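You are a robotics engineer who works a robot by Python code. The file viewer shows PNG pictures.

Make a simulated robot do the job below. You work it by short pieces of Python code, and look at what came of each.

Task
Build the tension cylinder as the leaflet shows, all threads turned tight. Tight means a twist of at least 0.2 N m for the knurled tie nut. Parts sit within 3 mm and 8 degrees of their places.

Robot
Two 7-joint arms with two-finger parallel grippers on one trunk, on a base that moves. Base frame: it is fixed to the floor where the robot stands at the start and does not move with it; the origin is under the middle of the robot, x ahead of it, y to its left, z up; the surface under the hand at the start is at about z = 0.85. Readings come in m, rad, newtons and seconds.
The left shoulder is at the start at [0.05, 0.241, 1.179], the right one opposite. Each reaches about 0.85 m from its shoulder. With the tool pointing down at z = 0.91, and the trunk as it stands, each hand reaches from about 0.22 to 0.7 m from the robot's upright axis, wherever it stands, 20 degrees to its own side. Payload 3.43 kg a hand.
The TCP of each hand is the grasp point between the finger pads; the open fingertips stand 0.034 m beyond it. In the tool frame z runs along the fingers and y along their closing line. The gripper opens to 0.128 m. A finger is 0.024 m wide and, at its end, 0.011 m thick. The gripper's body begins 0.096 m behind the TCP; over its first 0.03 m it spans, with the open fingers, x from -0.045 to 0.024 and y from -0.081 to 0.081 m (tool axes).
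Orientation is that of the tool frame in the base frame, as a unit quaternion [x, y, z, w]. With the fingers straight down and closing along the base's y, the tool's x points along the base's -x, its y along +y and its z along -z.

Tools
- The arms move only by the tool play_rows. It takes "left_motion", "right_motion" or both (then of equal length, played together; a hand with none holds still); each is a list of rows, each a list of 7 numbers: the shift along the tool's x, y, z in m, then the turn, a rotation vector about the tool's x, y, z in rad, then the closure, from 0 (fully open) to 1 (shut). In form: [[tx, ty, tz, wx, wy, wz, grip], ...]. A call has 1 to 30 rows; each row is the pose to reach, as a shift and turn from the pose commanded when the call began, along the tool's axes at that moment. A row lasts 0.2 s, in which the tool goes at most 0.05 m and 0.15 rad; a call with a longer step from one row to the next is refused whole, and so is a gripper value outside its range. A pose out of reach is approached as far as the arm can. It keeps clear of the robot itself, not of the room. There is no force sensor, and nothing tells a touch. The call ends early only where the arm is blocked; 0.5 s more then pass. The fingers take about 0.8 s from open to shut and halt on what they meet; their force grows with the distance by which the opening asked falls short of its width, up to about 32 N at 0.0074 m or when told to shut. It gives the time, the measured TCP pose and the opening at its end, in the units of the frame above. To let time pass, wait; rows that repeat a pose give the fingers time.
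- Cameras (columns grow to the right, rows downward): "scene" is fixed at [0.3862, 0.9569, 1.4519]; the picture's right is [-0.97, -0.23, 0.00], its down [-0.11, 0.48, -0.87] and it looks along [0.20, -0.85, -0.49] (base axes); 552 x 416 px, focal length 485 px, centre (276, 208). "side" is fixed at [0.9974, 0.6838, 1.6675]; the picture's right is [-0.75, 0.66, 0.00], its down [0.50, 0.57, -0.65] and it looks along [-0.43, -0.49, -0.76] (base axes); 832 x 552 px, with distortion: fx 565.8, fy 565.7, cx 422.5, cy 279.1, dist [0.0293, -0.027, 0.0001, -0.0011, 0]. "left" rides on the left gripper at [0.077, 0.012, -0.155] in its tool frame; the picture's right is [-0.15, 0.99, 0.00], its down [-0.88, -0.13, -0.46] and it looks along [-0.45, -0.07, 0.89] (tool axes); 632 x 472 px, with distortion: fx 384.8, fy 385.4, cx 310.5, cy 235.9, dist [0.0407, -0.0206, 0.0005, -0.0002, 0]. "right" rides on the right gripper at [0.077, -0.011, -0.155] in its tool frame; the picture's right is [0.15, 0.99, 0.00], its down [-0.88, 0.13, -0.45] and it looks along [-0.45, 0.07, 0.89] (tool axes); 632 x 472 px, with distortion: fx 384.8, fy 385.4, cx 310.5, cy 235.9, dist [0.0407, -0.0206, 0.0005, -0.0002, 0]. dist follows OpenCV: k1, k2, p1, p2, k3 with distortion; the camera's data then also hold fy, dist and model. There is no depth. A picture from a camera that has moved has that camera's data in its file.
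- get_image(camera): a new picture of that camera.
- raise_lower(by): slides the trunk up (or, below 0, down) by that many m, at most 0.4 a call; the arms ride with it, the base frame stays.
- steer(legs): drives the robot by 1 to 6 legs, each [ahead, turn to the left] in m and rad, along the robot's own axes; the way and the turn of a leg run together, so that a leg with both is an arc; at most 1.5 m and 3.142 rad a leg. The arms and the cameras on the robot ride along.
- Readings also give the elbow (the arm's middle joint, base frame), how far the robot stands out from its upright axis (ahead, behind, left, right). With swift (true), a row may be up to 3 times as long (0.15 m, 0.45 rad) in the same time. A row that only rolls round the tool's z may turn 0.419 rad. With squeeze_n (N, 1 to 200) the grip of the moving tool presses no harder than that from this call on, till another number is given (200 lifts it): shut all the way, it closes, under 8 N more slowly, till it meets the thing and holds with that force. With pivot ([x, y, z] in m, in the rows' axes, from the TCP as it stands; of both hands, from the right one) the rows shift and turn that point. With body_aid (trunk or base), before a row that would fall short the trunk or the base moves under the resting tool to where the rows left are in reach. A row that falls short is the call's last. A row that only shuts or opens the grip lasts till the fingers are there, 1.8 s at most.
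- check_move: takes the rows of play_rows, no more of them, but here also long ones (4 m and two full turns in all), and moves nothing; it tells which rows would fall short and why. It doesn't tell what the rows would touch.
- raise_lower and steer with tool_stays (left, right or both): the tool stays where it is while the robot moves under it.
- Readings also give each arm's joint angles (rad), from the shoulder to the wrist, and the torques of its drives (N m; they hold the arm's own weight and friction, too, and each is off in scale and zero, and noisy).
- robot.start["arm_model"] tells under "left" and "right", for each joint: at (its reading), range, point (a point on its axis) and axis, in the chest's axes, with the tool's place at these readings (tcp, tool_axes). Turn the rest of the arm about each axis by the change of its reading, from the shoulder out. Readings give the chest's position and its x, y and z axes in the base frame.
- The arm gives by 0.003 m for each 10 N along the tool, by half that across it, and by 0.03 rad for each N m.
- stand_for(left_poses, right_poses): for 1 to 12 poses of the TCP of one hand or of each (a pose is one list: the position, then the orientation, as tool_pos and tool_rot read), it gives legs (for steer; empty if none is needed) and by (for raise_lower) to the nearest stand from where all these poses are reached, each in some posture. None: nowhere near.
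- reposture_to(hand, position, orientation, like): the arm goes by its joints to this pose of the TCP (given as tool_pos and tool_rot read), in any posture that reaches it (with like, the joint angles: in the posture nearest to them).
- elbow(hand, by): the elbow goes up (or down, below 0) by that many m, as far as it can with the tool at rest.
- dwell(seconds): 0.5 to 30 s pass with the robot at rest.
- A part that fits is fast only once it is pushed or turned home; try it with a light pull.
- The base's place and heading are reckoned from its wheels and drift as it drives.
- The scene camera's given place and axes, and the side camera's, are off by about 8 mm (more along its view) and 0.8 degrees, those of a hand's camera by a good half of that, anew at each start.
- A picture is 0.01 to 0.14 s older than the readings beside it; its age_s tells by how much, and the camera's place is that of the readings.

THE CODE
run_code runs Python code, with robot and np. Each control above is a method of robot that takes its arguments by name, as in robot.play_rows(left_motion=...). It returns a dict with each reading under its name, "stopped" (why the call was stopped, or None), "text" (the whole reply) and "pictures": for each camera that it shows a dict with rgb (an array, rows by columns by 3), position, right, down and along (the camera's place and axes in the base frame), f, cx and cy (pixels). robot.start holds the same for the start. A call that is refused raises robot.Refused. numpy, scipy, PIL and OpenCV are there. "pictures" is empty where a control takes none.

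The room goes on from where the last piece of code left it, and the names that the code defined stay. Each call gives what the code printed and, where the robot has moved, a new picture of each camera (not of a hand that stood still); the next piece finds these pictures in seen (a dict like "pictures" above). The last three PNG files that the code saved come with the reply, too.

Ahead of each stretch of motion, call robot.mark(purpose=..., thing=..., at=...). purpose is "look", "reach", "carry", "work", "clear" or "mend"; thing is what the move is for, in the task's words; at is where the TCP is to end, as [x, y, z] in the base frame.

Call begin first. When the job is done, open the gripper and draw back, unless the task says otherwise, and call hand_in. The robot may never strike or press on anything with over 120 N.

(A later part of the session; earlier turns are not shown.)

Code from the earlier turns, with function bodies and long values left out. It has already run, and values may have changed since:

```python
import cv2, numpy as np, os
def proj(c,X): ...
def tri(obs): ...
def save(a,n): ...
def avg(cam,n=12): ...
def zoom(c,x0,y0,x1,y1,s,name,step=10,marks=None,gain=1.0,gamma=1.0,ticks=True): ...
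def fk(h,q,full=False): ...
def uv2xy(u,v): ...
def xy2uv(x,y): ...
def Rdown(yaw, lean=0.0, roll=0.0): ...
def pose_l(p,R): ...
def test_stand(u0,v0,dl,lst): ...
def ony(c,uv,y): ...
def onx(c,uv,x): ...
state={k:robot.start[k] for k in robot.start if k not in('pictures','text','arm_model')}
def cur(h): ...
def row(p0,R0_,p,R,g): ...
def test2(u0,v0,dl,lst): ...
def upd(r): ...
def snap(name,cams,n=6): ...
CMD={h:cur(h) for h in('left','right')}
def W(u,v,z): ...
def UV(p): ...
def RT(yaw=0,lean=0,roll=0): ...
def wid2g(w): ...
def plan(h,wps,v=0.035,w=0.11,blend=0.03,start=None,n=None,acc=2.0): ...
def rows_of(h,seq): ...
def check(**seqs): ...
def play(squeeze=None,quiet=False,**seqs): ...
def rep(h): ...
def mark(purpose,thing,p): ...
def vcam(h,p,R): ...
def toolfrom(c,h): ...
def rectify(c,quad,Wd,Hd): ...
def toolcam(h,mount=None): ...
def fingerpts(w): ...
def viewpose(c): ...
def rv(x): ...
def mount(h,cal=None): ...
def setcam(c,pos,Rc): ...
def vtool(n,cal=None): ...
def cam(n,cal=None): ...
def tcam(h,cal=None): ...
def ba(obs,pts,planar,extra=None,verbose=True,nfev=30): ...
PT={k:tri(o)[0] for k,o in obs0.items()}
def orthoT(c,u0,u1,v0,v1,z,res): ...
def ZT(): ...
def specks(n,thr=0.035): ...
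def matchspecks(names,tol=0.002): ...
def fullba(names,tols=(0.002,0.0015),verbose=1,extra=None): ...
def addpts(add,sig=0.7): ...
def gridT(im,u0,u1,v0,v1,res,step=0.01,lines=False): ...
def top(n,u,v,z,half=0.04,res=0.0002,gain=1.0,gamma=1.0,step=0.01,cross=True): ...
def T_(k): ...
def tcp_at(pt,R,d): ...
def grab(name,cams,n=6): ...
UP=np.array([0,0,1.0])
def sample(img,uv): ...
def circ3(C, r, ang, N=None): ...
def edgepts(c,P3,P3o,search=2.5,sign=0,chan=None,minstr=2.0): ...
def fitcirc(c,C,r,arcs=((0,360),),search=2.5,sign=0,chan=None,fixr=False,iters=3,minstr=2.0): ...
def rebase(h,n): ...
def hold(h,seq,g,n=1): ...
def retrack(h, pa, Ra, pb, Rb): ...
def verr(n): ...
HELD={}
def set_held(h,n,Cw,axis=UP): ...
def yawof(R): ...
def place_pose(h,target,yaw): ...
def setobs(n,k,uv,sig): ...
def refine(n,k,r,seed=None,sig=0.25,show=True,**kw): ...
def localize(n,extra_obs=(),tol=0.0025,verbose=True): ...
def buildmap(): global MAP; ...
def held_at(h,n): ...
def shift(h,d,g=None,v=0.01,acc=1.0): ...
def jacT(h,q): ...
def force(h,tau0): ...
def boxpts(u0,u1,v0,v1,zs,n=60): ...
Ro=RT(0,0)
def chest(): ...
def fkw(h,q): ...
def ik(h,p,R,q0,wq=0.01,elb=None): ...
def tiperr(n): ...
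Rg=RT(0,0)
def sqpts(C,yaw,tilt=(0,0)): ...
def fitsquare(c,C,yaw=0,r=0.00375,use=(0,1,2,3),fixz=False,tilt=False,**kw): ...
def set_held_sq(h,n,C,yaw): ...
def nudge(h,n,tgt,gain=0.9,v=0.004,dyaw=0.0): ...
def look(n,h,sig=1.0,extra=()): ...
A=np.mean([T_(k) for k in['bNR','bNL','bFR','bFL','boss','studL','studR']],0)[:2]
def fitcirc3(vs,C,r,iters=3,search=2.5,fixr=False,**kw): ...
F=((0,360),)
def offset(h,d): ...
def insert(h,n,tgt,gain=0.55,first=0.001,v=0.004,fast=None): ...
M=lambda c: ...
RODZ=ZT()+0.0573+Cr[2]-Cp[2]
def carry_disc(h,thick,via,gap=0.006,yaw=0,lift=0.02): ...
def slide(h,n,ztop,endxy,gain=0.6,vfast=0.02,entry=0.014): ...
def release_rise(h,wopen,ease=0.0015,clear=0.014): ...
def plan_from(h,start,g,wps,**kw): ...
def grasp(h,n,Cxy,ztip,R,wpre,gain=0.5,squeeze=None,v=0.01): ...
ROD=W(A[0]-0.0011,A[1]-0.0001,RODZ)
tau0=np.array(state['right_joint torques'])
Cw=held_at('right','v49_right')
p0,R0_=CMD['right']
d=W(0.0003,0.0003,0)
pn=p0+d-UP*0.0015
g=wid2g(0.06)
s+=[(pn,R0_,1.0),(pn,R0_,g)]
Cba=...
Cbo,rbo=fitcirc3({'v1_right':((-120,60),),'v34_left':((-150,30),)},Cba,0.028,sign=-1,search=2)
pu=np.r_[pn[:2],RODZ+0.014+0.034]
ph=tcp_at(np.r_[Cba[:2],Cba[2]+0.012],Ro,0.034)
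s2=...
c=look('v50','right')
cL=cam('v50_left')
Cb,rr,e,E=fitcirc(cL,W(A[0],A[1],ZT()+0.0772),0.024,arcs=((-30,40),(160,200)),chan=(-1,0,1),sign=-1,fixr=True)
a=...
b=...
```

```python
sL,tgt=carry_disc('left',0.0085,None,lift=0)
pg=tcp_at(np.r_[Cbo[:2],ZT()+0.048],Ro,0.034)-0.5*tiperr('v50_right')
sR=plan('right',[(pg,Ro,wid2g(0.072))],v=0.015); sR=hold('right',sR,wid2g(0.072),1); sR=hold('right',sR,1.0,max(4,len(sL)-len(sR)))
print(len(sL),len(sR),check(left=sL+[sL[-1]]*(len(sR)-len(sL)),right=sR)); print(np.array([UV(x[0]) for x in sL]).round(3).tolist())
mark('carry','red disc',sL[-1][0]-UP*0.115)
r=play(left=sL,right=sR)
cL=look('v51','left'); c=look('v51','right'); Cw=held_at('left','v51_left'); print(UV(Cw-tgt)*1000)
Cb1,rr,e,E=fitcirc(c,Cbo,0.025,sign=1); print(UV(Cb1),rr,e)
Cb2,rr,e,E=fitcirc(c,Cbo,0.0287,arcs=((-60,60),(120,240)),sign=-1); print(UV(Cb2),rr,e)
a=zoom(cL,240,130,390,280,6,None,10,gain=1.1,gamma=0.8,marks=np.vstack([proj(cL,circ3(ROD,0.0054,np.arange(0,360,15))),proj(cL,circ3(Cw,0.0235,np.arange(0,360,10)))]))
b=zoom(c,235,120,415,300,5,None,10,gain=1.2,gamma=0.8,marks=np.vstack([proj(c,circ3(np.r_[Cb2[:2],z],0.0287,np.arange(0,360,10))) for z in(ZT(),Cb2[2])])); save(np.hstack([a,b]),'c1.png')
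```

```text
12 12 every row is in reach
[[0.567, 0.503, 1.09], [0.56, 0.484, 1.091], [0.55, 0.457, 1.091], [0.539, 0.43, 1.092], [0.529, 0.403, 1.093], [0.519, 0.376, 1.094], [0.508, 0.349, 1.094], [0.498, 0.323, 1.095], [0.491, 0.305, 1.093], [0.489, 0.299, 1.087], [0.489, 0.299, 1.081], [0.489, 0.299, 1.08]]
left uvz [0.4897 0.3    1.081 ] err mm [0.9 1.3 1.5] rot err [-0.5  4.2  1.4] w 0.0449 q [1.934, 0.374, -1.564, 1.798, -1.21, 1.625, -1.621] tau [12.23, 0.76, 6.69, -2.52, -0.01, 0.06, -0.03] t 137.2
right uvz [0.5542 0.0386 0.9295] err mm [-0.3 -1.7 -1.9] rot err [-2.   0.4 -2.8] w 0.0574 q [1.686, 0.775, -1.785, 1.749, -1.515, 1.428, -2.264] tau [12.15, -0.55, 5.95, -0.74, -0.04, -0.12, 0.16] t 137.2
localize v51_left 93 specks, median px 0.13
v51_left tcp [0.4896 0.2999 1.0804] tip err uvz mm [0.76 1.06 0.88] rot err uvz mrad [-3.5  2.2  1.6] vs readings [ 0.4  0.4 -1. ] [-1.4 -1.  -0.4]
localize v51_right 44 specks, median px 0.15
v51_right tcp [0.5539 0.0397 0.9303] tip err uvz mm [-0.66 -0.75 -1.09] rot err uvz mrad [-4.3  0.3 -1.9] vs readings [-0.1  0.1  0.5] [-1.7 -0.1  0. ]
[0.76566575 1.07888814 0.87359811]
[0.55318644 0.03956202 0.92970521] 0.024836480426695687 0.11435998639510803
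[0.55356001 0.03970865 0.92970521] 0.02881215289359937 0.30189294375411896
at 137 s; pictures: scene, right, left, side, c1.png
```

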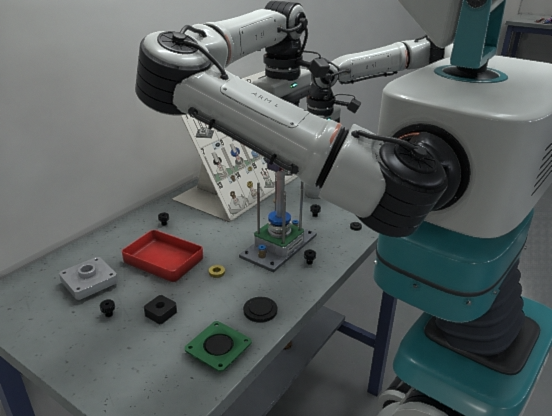

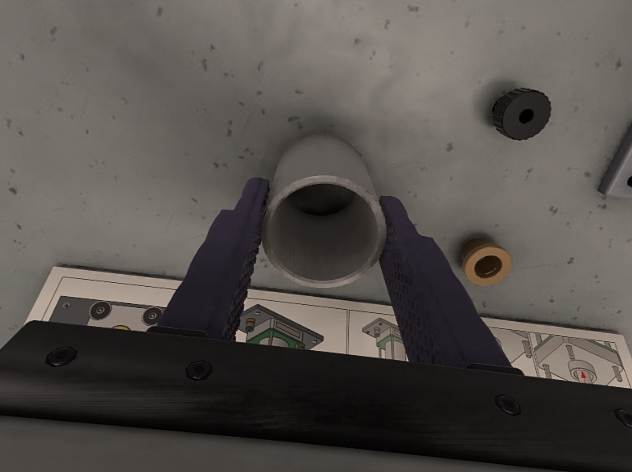

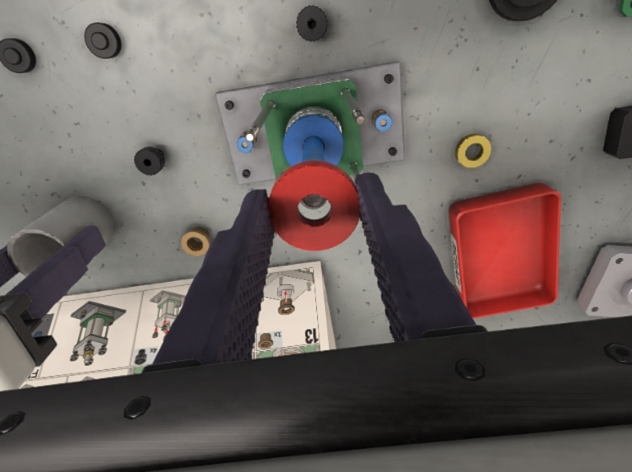

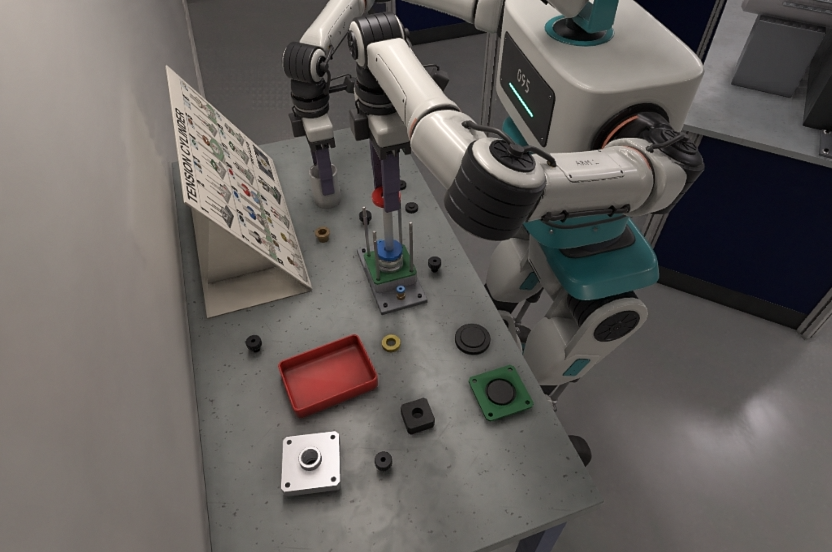

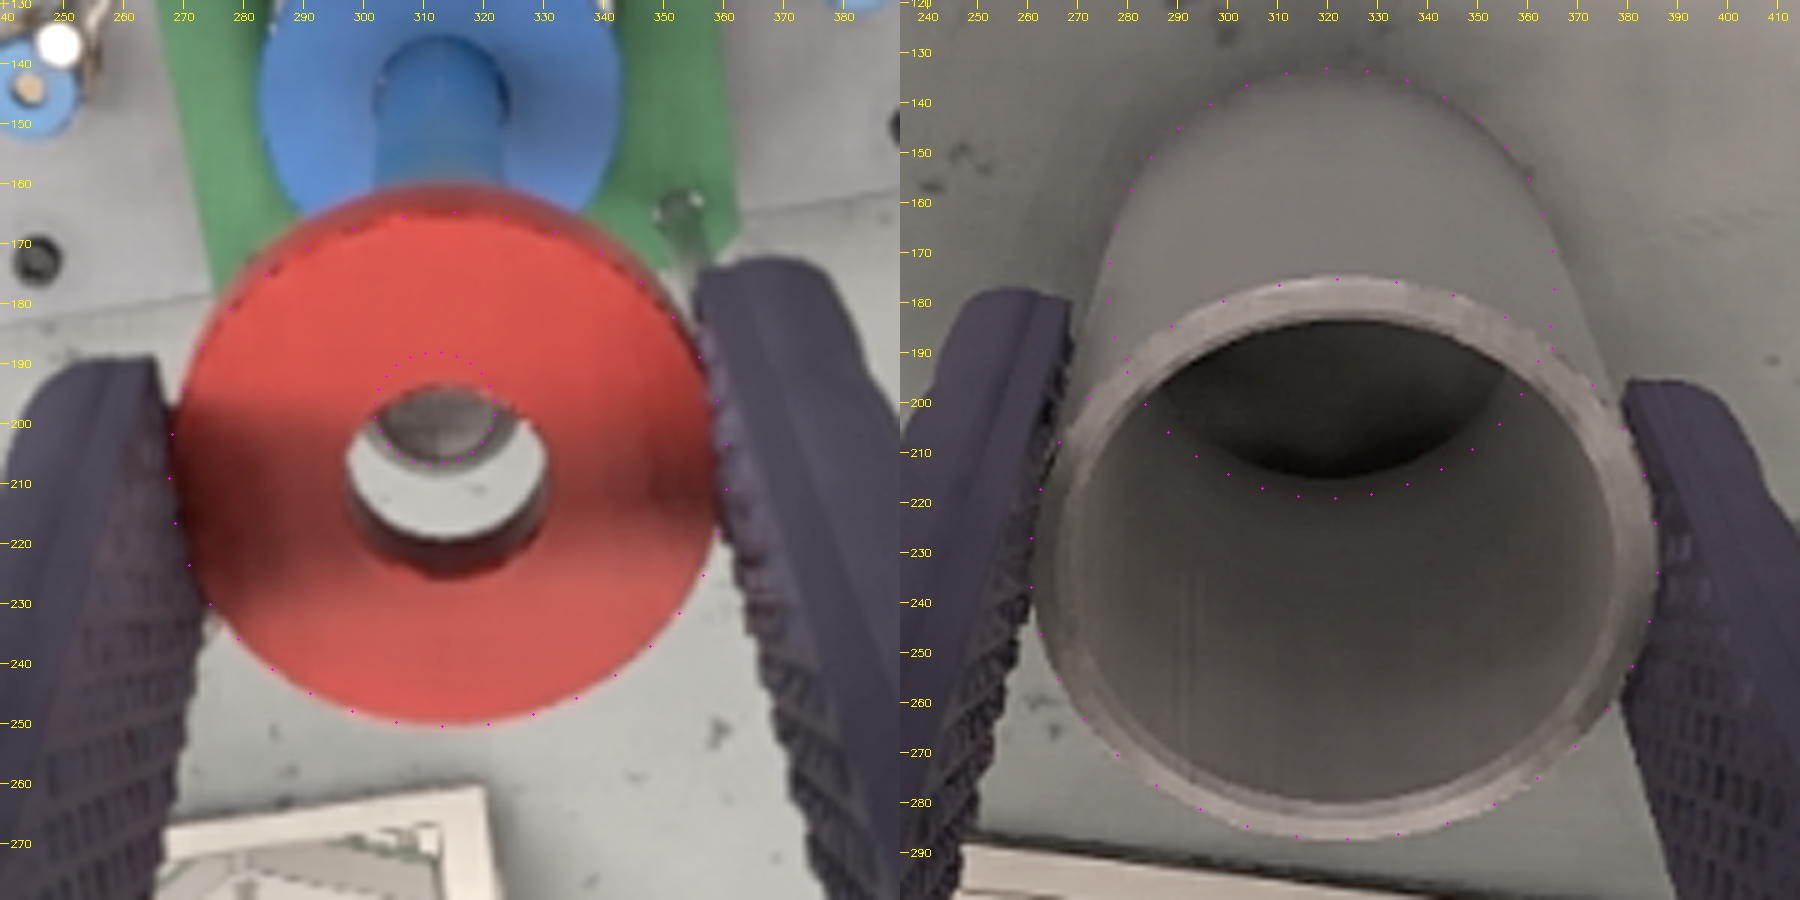

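```python
set_held('right','v51_right',np.r_[(Cb2[:2]*0.7+Cb1[:2]*0.3),ZT()])
tau0=np.array(state['left_joint torques'])
s=slide('left','v51_left',ZT()+0.0875,W(A[0]-0.0002,A[1]-0.0002,0)[:2],gain=0.75)
r=play(left=s)
cL=look('v52','left',1.2); Cw=held_at('left','v52_left'); print(UV(Cw-W(A[0],A[1],ZT()))*1000,force('left',tau0))
zoom(cL,230,120,400,290,5,'c1.png',10,gain=1.2,gamma=0.8,marks=proj(cL,circ3(Cw,0.0232,np.arange(0,360,10))))
```

```text
left uvz [0.4902 0.2981 0.9629] err mm [1.1 0.3 0.6] rot err [-2.9  2.6  1.4] w 0.0449 q [1.751, 0.372, -1.724, 1.888, -1.438, 1.431, -1.564] tau [12.1, -0.36, 6.95, -1.7, 0.14, -0.05, -0.04] t 139.9
localize v52_left 56 specks, median px 0.17
v52_left tcp [0.4888 0.2982 0.9629] tip err uvz mm [-0.33  0.34  0.6 ] rot err uvz mrad [-3.1  1.7  1.5] vs readings [ 0.6  0.2 -0.2] [ 0.7  0.5 -0.1]
[-1.09741127 -0.65378154 87.22444646] [-2.1 -1.3  0.4]
at 140 s; pictures: scene, left, side, c1.png
```

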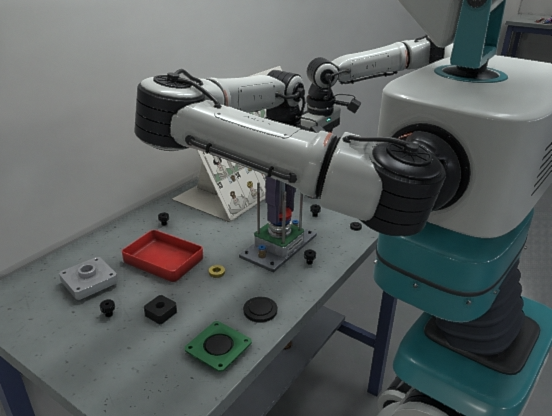

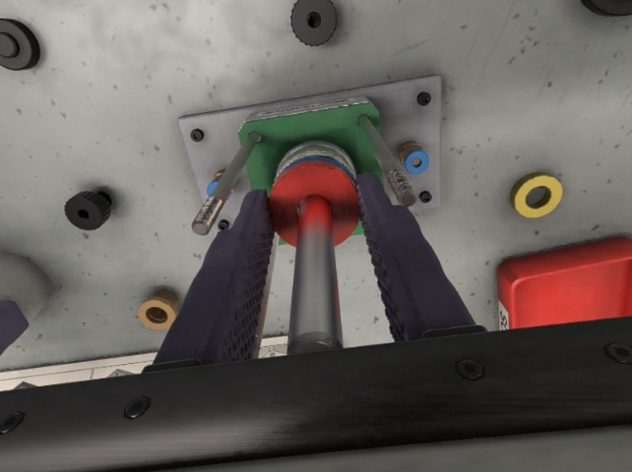

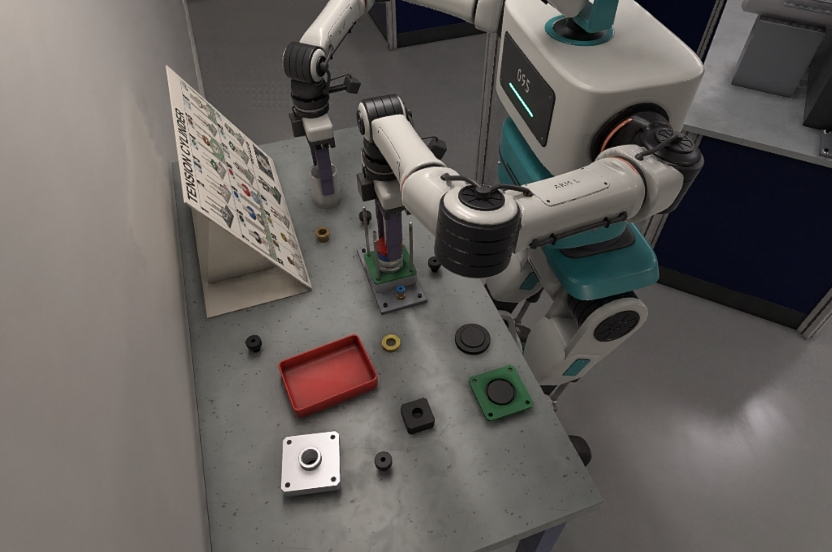

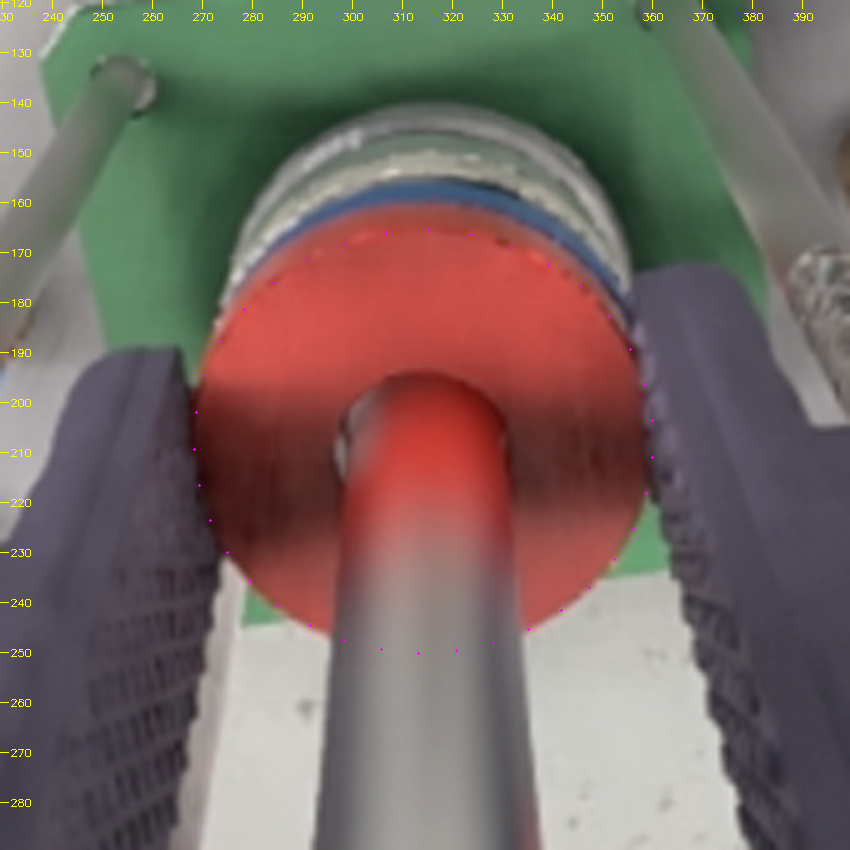

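```python
p0,R0_=CMD['left']; d=W(0.0006,0.0004,0)
s=[(p0+d,R0_,1.0),(p0+d-UP*0.002,R0_,1.0),(p0+d-UP*0.005,R0_,1.0),(p0+d-UP*0.0075,R0_,1.0)]
mark('work','red disc',s[-1][0])
r=play(left=s)
cL=look('v53','left',1.5); Cw=held_at('left','v53_left'); print(UV(Cw-W(A[0],A[1],ZT()))*1000,force('left',tau0))
zoom(cL,230,120,400,290,5,'c1.png',10,gain=1.2,gamma=0.8,marks=proj(cL,circ3(Cw,0.0232,np.arange(0,360,10))))
```

```text
left uvz [0.4893 0.2984 0.9616] err mm [-0.5  0.2  6.8] rot err [-4.  -3.3  1.5] w 0.0449 q [1.749, 0.372, -1.726, 1.888, -1.445, 1.431, -1.564] tau [6.76, -1.12, 2.39, -1.41, -0.23, -0.56, -0.01] t 141.0
localize v53_left 56 specks, median px 0.15
v53_left tcp [0.489  0.2986 0.9621] tip err uvz mm [-0.63  0.31  7.34] rot err uvz mrad [-3.6 -2.1  1.6] vs readings [ 0.7  0.7 -0.3] [-0.8  1.   0.4]
[-0.81282362 -0.28076829 86.46833322] [ -0.7  -3.3 -16.4]
at 141 s; pictures: scene, side, c1.png
```

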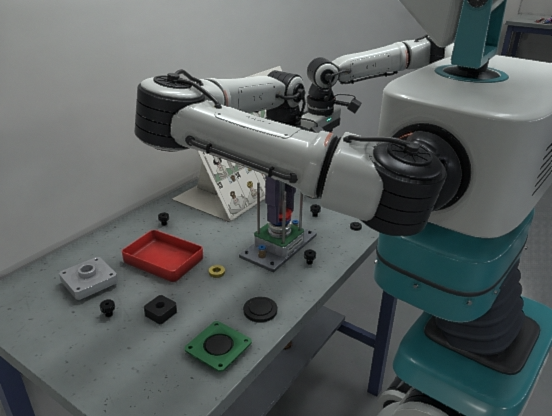

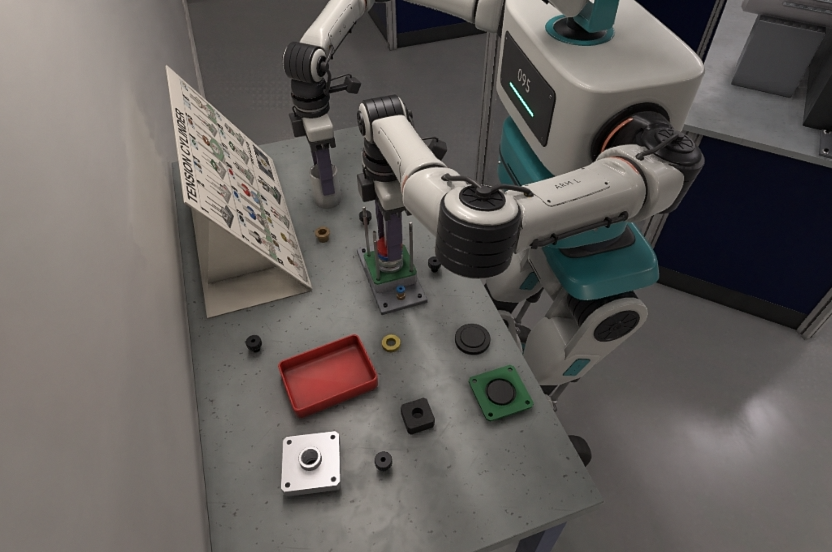

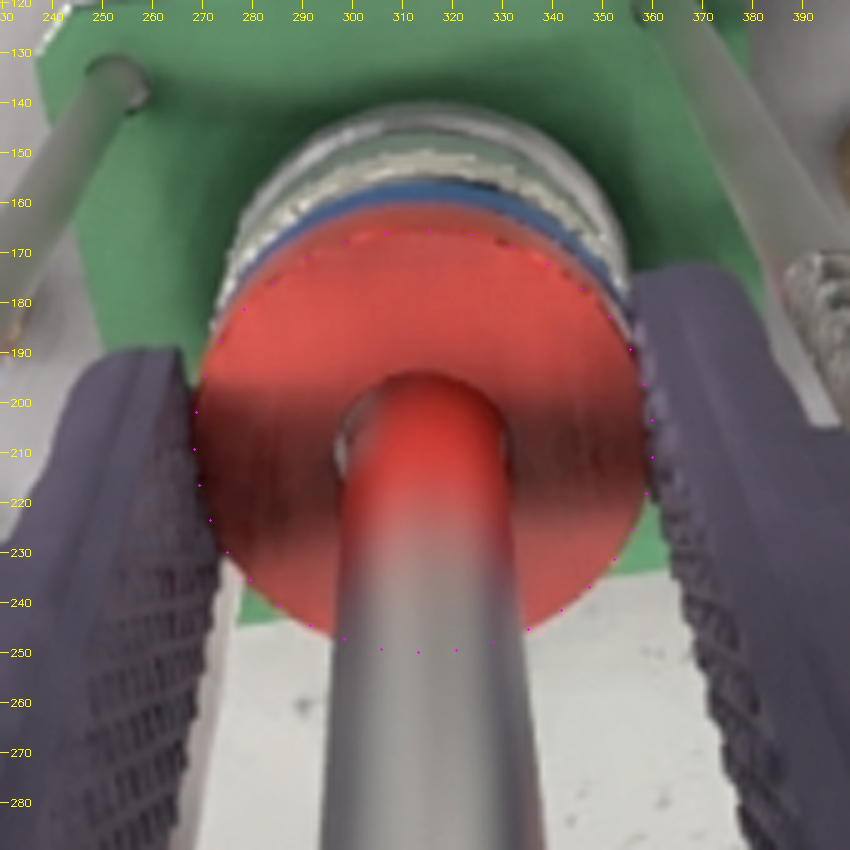

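```python
s,pn,pu,g=release_rise('left',0.058,ease=0.0065); R0_=CMD['left'][1]
s+=plan_from('left',(pn,R0_),g,[(pn+UP*0.01,R0_,None,0.012),(pu+UP*0.004,R0_,None,0.035)])
mark('clear','red disc',pu)
r=play(left=s)
cL=look('v54','left')
Cb,rr,e,E=fitcirc(cL,W(A[0],A[1],ZT()+0.086),0.023,arcs=((40,320),),chan=(1,-0.5,-0.5),sign=-1); print('red',(UV(Cb)[:2]-A)*1000,rr,e)
zoom(cL,255,90,375,220,8,'c1.png',10,gain=1.0,gamma=0.8,marks=np.vstack([proj(cL,circ3(ROD,0.0054,np.arange(0,360,15)))]+[proj(cL,circ3(W(A[0],A[1],ZT()+z),0.024,np.arange(90,271,10))) for z in(0.0777,0.065,0.044)]))
```

```text
left uvz [0.4895 0.2962 1.09  ] err mm [-0.2 -2.  -0.9] rot err [-1.7 -1.7  1.5] w 0.0575 q [1.963, 0.36, -1.564, 1.775, -1.185, 1.634, -1.627] tau [11.75, -0.01, 6.45, -2.5, -0.07, 0.02, 0.02] t 143.5
localize v54_left 103 specks, median px 0.11
v54_left tcp [0.4896 0.2968 1.0913] tip err uvz mm [-0.09 -1.37  0.41] rot err uvz mrad [-1.1 -1.9  1.3] vs readings [ 0.2 -0.2  0.9] [-0.7  0.7 -1. ]
red [-0.75736386 -0.40450999] 0.02381654942540041 0.094412135416193
at 143 s; pictures: scene, left, side, c1.png
```

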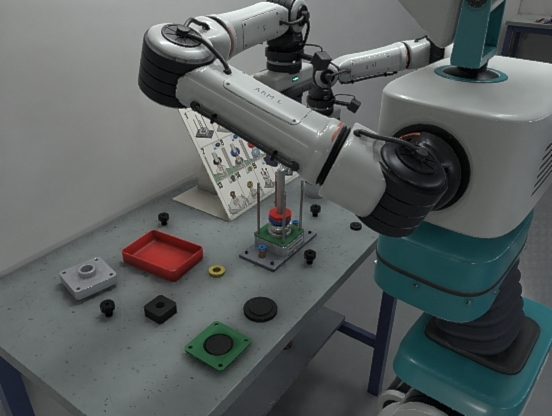

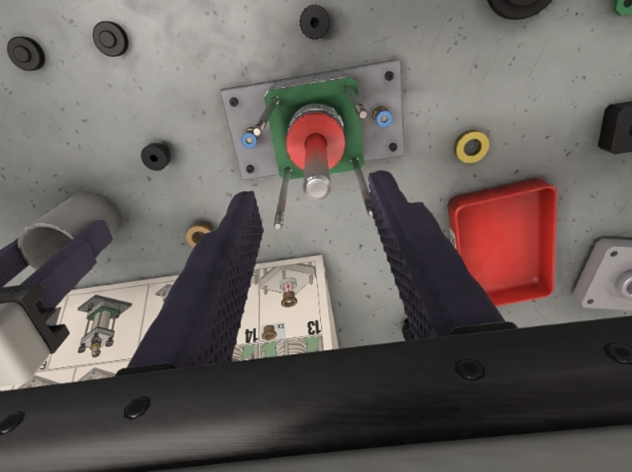

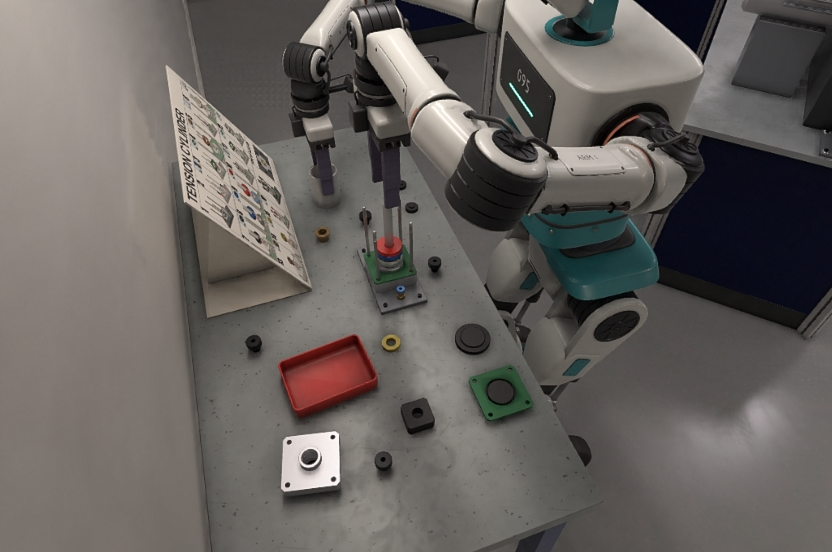

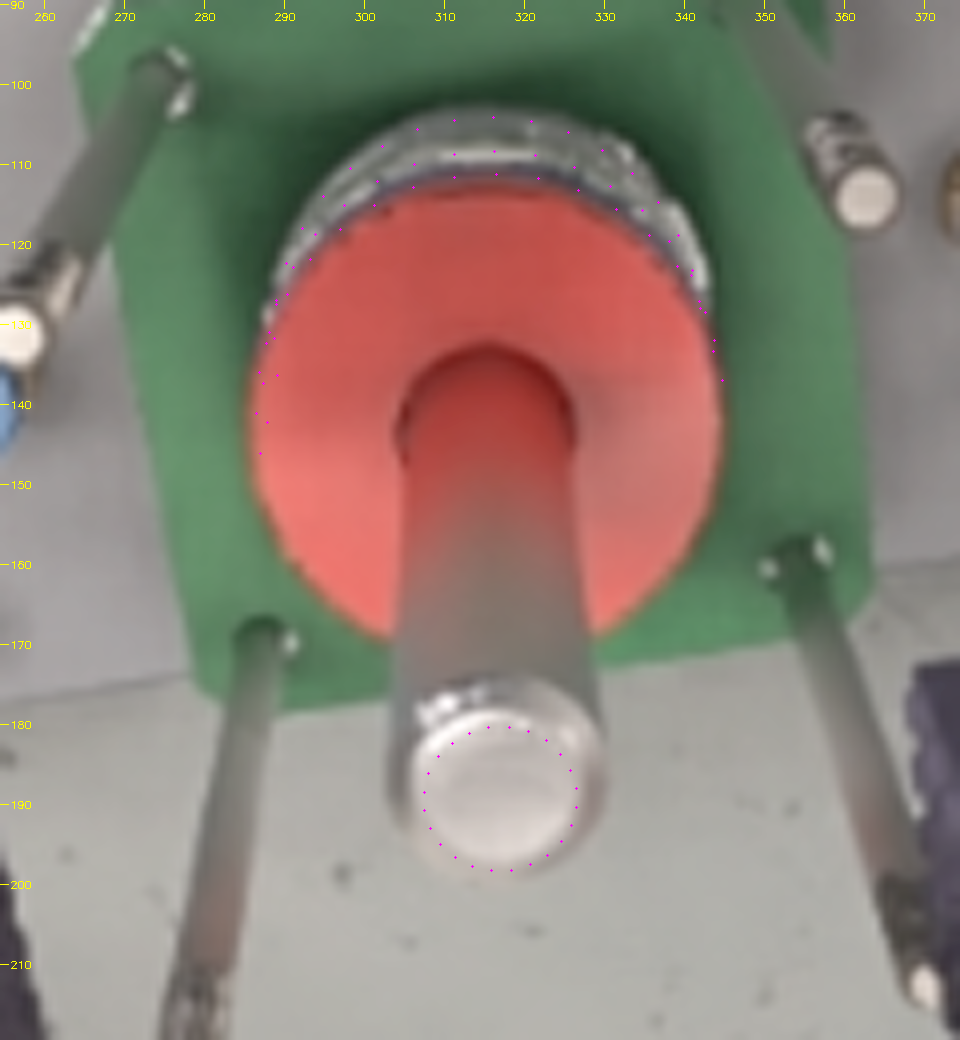

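```python
gb=T_('gasB'); phL=tcp_at(W(gb[0],gb[1],ZT()+0.035),Rg,0.034); p0,R0_=CMD['left']
sL=plan('left',[(W(0.475,0.43,p0[2]+0.003),Rg,wid2g(0.08)),(phL+W(0.01,-0.01,0.05),Rg,wid2g(0.098)),(phL,Rg,None,0.02)],v=0.04)
tgt=W(A[0]+0.0002,A[1],ZT()+0.094); pp,Rp=place_pose('right',tgt,0); q0,Q0=CMD['right']; zhi=pp[2]+(RODZ-ZT())+0.018-0.094
sR=plan('right',[(q0+UP*0.03,Q0,1.0,0.015),(W(0.525,0.17,zhi),Rp,1.0),(np.r_[pp[:2],zhi],Rp,1.0,0.03),(np.r_[pp[:2],zhi-0.02],Rp,1.0,0.012),(pp+UP*0.015,Rp,1.0,0.02),(pp,Rp,1.0,0.008)],v=0.035)
print(len(sL),len(sR),check(left=sL+[sL[-1]]*(len(sR)-len(sL)),right=sR)); print(np.array([UV(x[0]) for x in sR]).round(3).tolist())
mark('carry','barrel',pp-UP*0.055)
r=play(left=sL,right=sR)
cL=look('v55','left'); c=look('v55','right'); Cw=held_at('right','v55_right'); print(UV(Cw-tgt)*1000)
Cb2,rr,e,E=fitcirc(c,Cw+UP*0.0802,0.0287,arcs=((-60,60),(120,240)),sign=-1); print((UV(Cb2)[:2]-A)*1000,rr,e)
zoom(c,235,100,415,300,5,'c1.png',10,gain=1.2,gamma=0.8,marks=np.vstack([proj(c,circ3(Cw+UP*z,0.0287,np.arange(0,360,10))) for z in(0,0.0802)]))
```

```text
14 23 every row is in reach
[[0.555, 0.04, 0.935], [0.555, 0.04, 0.945], [0.554, 0.045, 0.963], [0.55, 0.058, 0.986], [0.546, 0.078, 1.012], [0.541, 0.098, 1.039], [0.537, 0.118, 1.066], [0.532, 0.137, 1.093], [0.528, 0.158, 1.119], [0.522, 0.181, 1.134], [0.515, 0.208, 1.138], [0.508, 0.236, 1.138], [0.501, 0.264, 1.138], [0.495, 0.288, 1.136], [0.492, 0.298, 1.129], [0.492, 0.299, 1.115], [0.492, 0.299, 1.098], [0.492, 0.299, 1.078], [0.492, 0.299, 1.059], [0.492, 0.299, 1.043], [0.492, 0.299, 1.032], [0.492, 0.299, 1.026], [0.492, 0.299, 1.024]]
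left uvz [0.4013 0.6065 0.9183] err mm [ 0.1  1.7 -0.2] rot err [ 4.3  1.2 -0.5] w 0.098 q [1.62, 1.593, -1.749, 2.45, -1.67, 1.494, -2.197] tau [3.9, -0.96, 5.07, -0.2, -0.04, 0.09, 0.06] t 148.3
right uvz [0.4917 0.2979 1.0239] err mm [-0.  -0.9 -0.4] rot err [ 1.9 -1.5 -2.8] w 0.0574 q [1.895, 0.115, -1.681, 1.641, -1.253, 1.485, -1.73] tau [12.19, 1.26, 6.07, -2.27, -0.08, -0.18, 0.2] t 148.3
localize v55_left 24 specks, median px 0.09
v55_left tcp [0.4008 0.6061 0.9186] tip err uvz mm [-0.42  1.37  0.02] rot err uvz mrad [2.8 3.3 0.4] vs readings [ 0.4 -0.   0.1] [-0.4 -0.4  0.2]
localize v55_right 90 specks, median px 0.11
v55_right tcp [0.4909 0.2981 1.0239] tip err uvz mm [-0.88 -0.73 -0.44] rot err uvz mrad [ 0.4  0.5 -1.9] vs readings [-0.9  0.1  0. ] [-0.4  0.7  0.9]
[-0.91108496 -0.70775234 -0.44346503]
[-0.47688905 -0.72919621] 0.028475116781993024 0.4617703068097923
at 148 s; pictures: scene, right, left, side, c1.png
```

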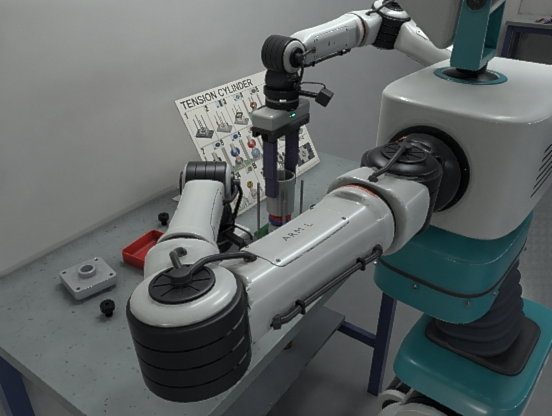

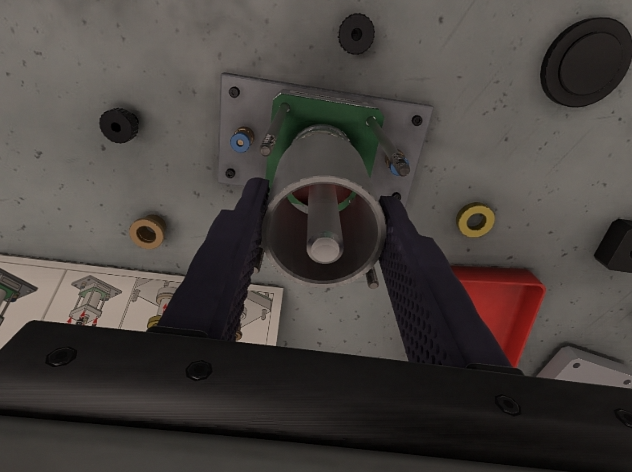

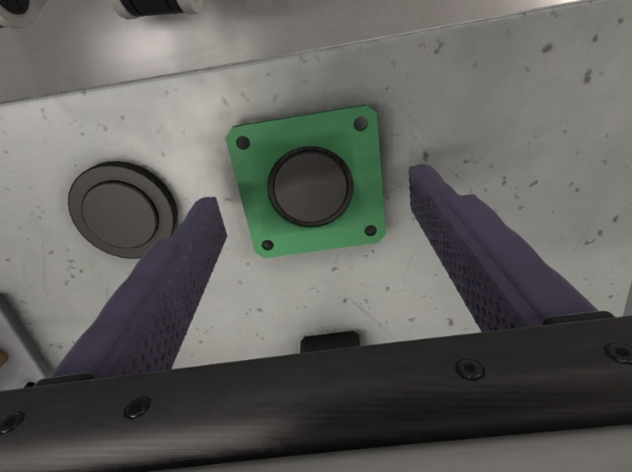

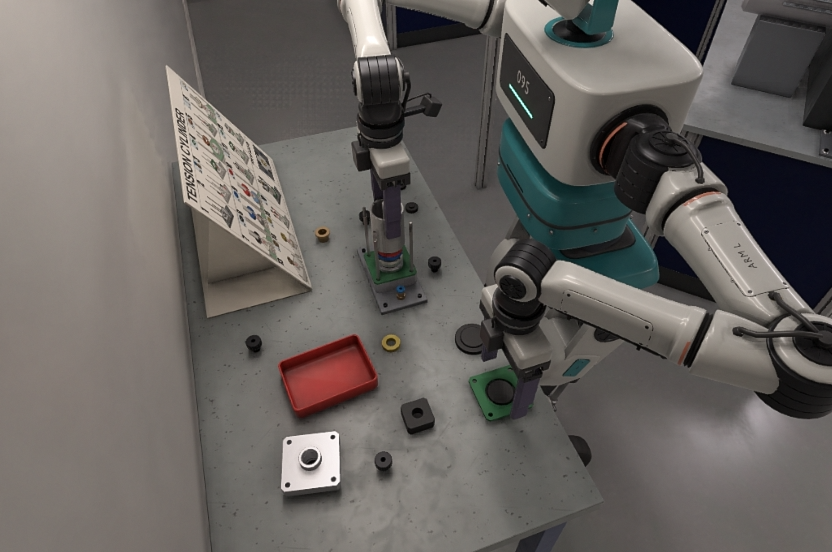

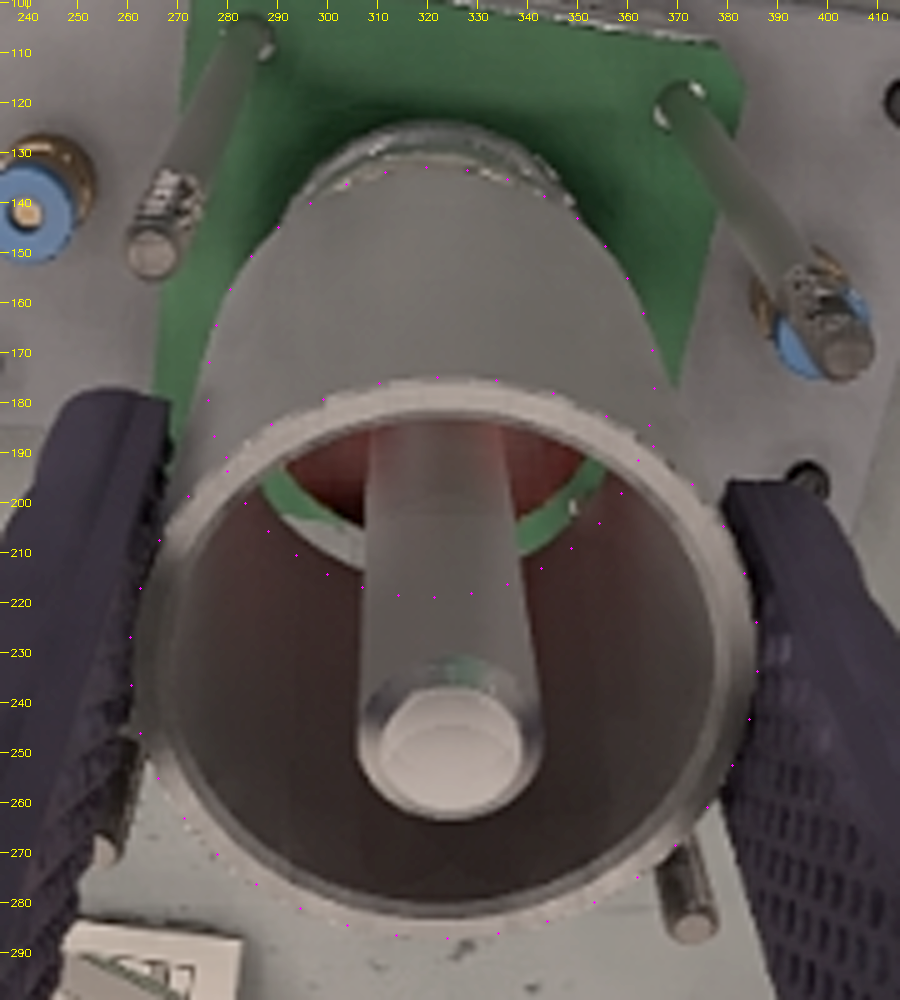

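```python
CgB,yB,U=fitsquare(cL,PT['gasB']+UP*0.001,0,sign=1)
pgL=tcp_at(np.r_[CgB[:2],ZT()+0.0055],Rg,0.034)-0.5*tiperr('v55_left')
sL=plan('left',[(pgL,Rg,wid2g(0.094))],v=0.012); sL=hold('left',sL,wid2g(0.094),1); sL=hold('left',sL,1.0,4)
tgt=W(A[0]+0.0002,A[1],ZT()+0.069)
tau0=np.array(state['right_joint torques'])
sR=insert('right','v55_right',tgt,gain=0.65,v=0.0035)
print(len(sL),len(sR))
mark('work','barrel over the piston',sR[-1][0]-UP*0.03)
r=play(left=sL,right=sR)
cL=look('v56','left'); c=look('v56','right',1.5); Cw=held_at('right','v56_right'); print(UV(Cw-tgt)*1000,force('right',tau0))
Cg,yg,U=fitsquare(cL,CgB,0,sign=1); Cg,yg,U=fitsquare(cL,Cg,yg,sign=1,tilt=True); set_held_sq('left','v56_left',Cg,yg); print(HELD['left'])
zoom(c,235,100,415,300,5,'c1.png',10,gain=1.2,gamma=0.8,marks=np.vstack([proj(c,circ3(Cw+UP*z,0.0287,np.arange(0,360,10))) for z in(0,0.0802)]))
```

```text
square [0.4014 0.6042 0.8619] h 0.0124 yaw -0.11 tilt deg [0. 0.] r [np.float64(3.73), np.float64(3.8), np.float64(3.66), np.float64(3.68)] res [ 0.07 -0.08 -0.13 -0.   -0.01  0.02  0.07  0.07]
10 9
left uvz [0.4013 0.6033 0.8889] err mm [-0.3 -0.2 -0.1] rot err [-1.6  2.3 -0.5] w 0.0807 q [1.541, 1.574, -1.801, 2.433, -1.768, 1.403, -2.183] tau [4.07, 0.66, 5.29, 0.18, 0.0, 0.05, -0.02] t 150.9
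right uvz [0.4917 0.2986 0.9996] err mm [-0.6 -0.7 -0.2] rot err [ 2.6  2.4 -2.9] w 0.0574 q [1.857, 0.112, -1.712, 1.653, -1.293, 1.449, -1.721] tau [12.68, 1.59, 6.34, -2.08, -0.13, -0.12, 0.2] t 150.9
localize v56_left 20 specks, median px 0.17
v56_left tcp [0.4008 0.6043 0.8887] tip err uvz mm [-0.87  0.74 -0.33] rot err uvz mrad [-1.3  1.5  0.6] vs readings [-0.1  0.4  0. ] [0.5 0.2 0. ]
localize v56_right 78 specks, median px 0.13
v56_right tcp [0.4921 0.2982 1.0003] tip err uvz mm [-0.23 -1.13  0.55] rot err uvz mrad [ 0.5  1.  -1.7] vs readings [ 0.  -0.6  0.2] [-0.6 -2.1  0.2]
[ 0.31058866 -0.64150781  0.99898732] [-0.4 -0.8  1.5]
square [0.4008 0.6043 0.862 ] h 0.0124 yaw -0.11 tilt deg [0. 0.] r [np.float64(3.72), np.float64(3.79), np.float64(3.69), np.float64(3.71)] res [ 0.04 -0.01  0.03 -0.01 -0.03  0.11 -0.05 -0.09]
square [0.4008 0.6043 0.862 ] h 0.0125 yaw -0.06 tilt deg [0.24 0.03] r [np.float64(3.72), np.float64(3.79), np.float64(3.69), np.float64(3.71)] res [-0.01 -0.02 -0.    0.02  0.01  0.01  0.   -0.01]
{'pt': array([-1.82987871e-05, -2.43348378e-05,  2.66850295e-02]), 'R': array([[-9.31260079e-01,  3.64350231e-01, -1.89055051e-03],
       [ 3.64352022e-01,  9.31261036e-01, -6.97455867e-04],
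       [ 1.50647782e-03, -1.33833870e-03, -9.99997970e-01]]), 'dyaw': np.float64(-0.0965576435578488)}
at 151 s; pictures: scene, right, left, side, c1.png
```

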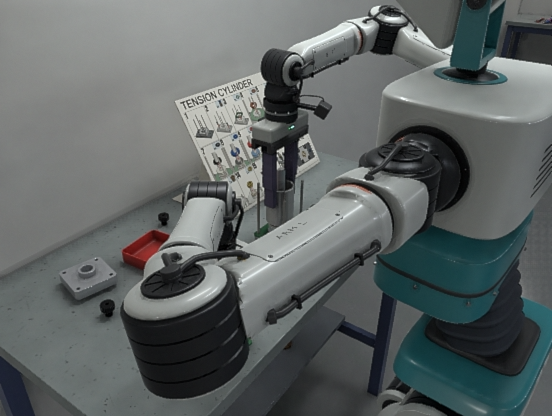

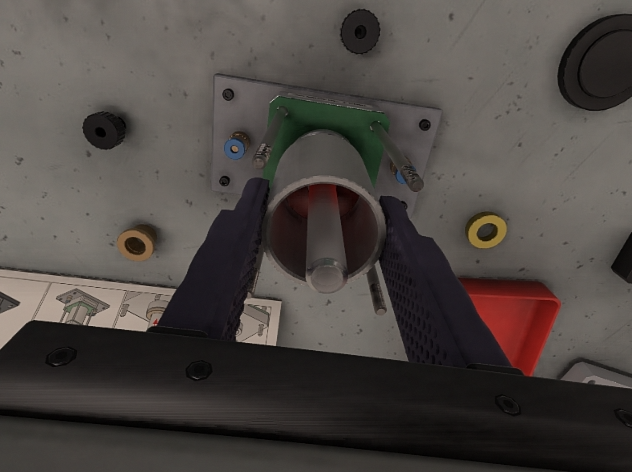

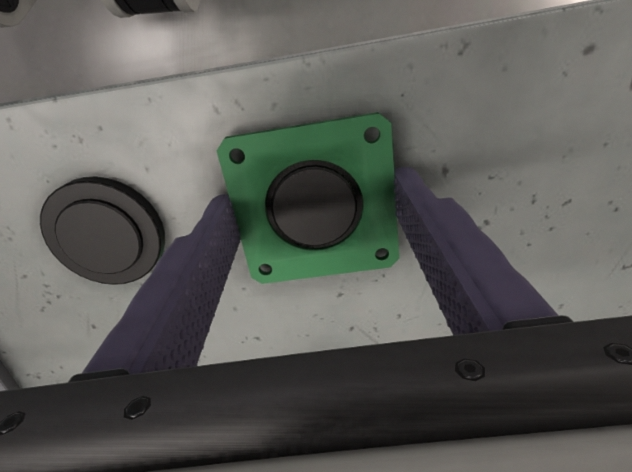

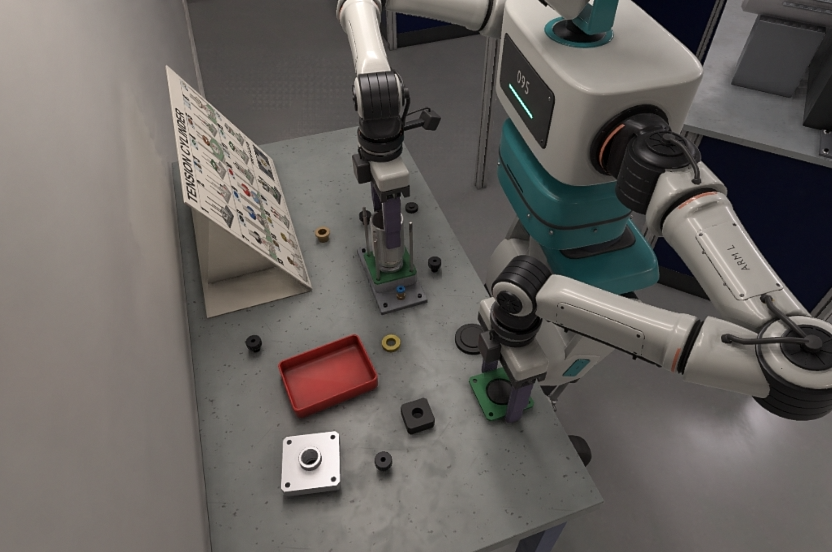

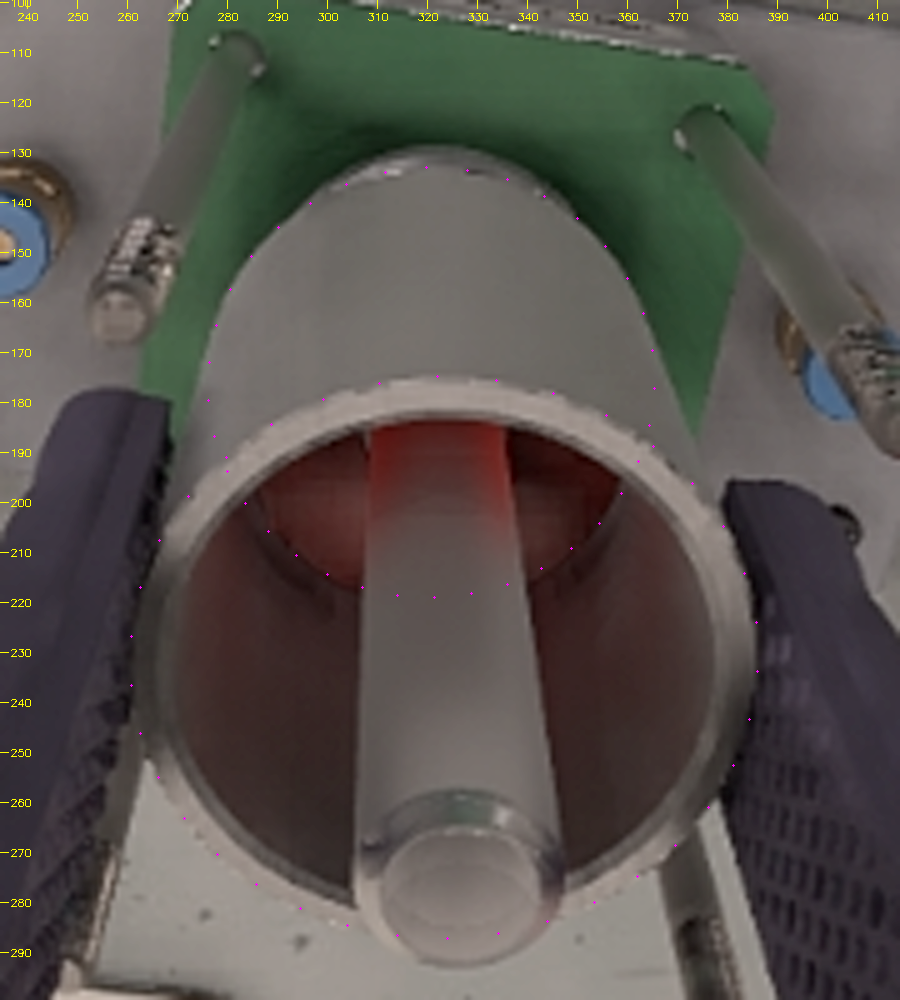

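```python
tgt=W(A[0],A[1],ZT()+0.0375)
sR=insert('right','v56_right',tgt,gain=0.6,v=0.004)
r=play(right=sR)
c=look('v57','right',1.5); Cw=held_at('right','v57_right'); print(UV(Cw-W(A[0],A[1],ZT()))*1000,force('right',tau0))
grab('v57',['side']); cs=cam('v57_side')
a=zoom(c,235,100,415,300,4,None,10,gain=1.2,gamma=0.8,marks=np.vstack([proj(c,circ3(Cw+UP*z,0.0287,np.arange(0,360,10))) for z in(0,0.0802)]))
b=zoom(cs,350,210,430,290,10,None,10,gain=1.3); save(np.hstack([a,b]),'c1.png')
```

```text
right uvz [0.4923 0.2996 0.9685] err mm [ 0.3 -0.1  1.2] rot err [ 1.5 -3.4 -0.5] w 0.0574 q [1.806, 0.106, -1.752, 1.665, -1.349, 1.4, -1.705] tau [10.33, 1.28, 4.5, -1.04, 0.04, -0.11, 0.25] t 153.1
localize v57_right 64 specks, median px 0.13
v57_right tcp [0.492  0.2986 0.9694] tip err uvz mm [ 0.03 -1.06  2.13] rot err uvz mrad [ 1.4 -0.6 -1.8] vs readings [ 0.3 -1.   0.6] [-1.   0.7 -0.7]
[ 0.54414437 -0.14519127 39.07003249] [-1.7 -1.4 -4.3]
at 153 s; pictures: scene, right, side, c1.png
```

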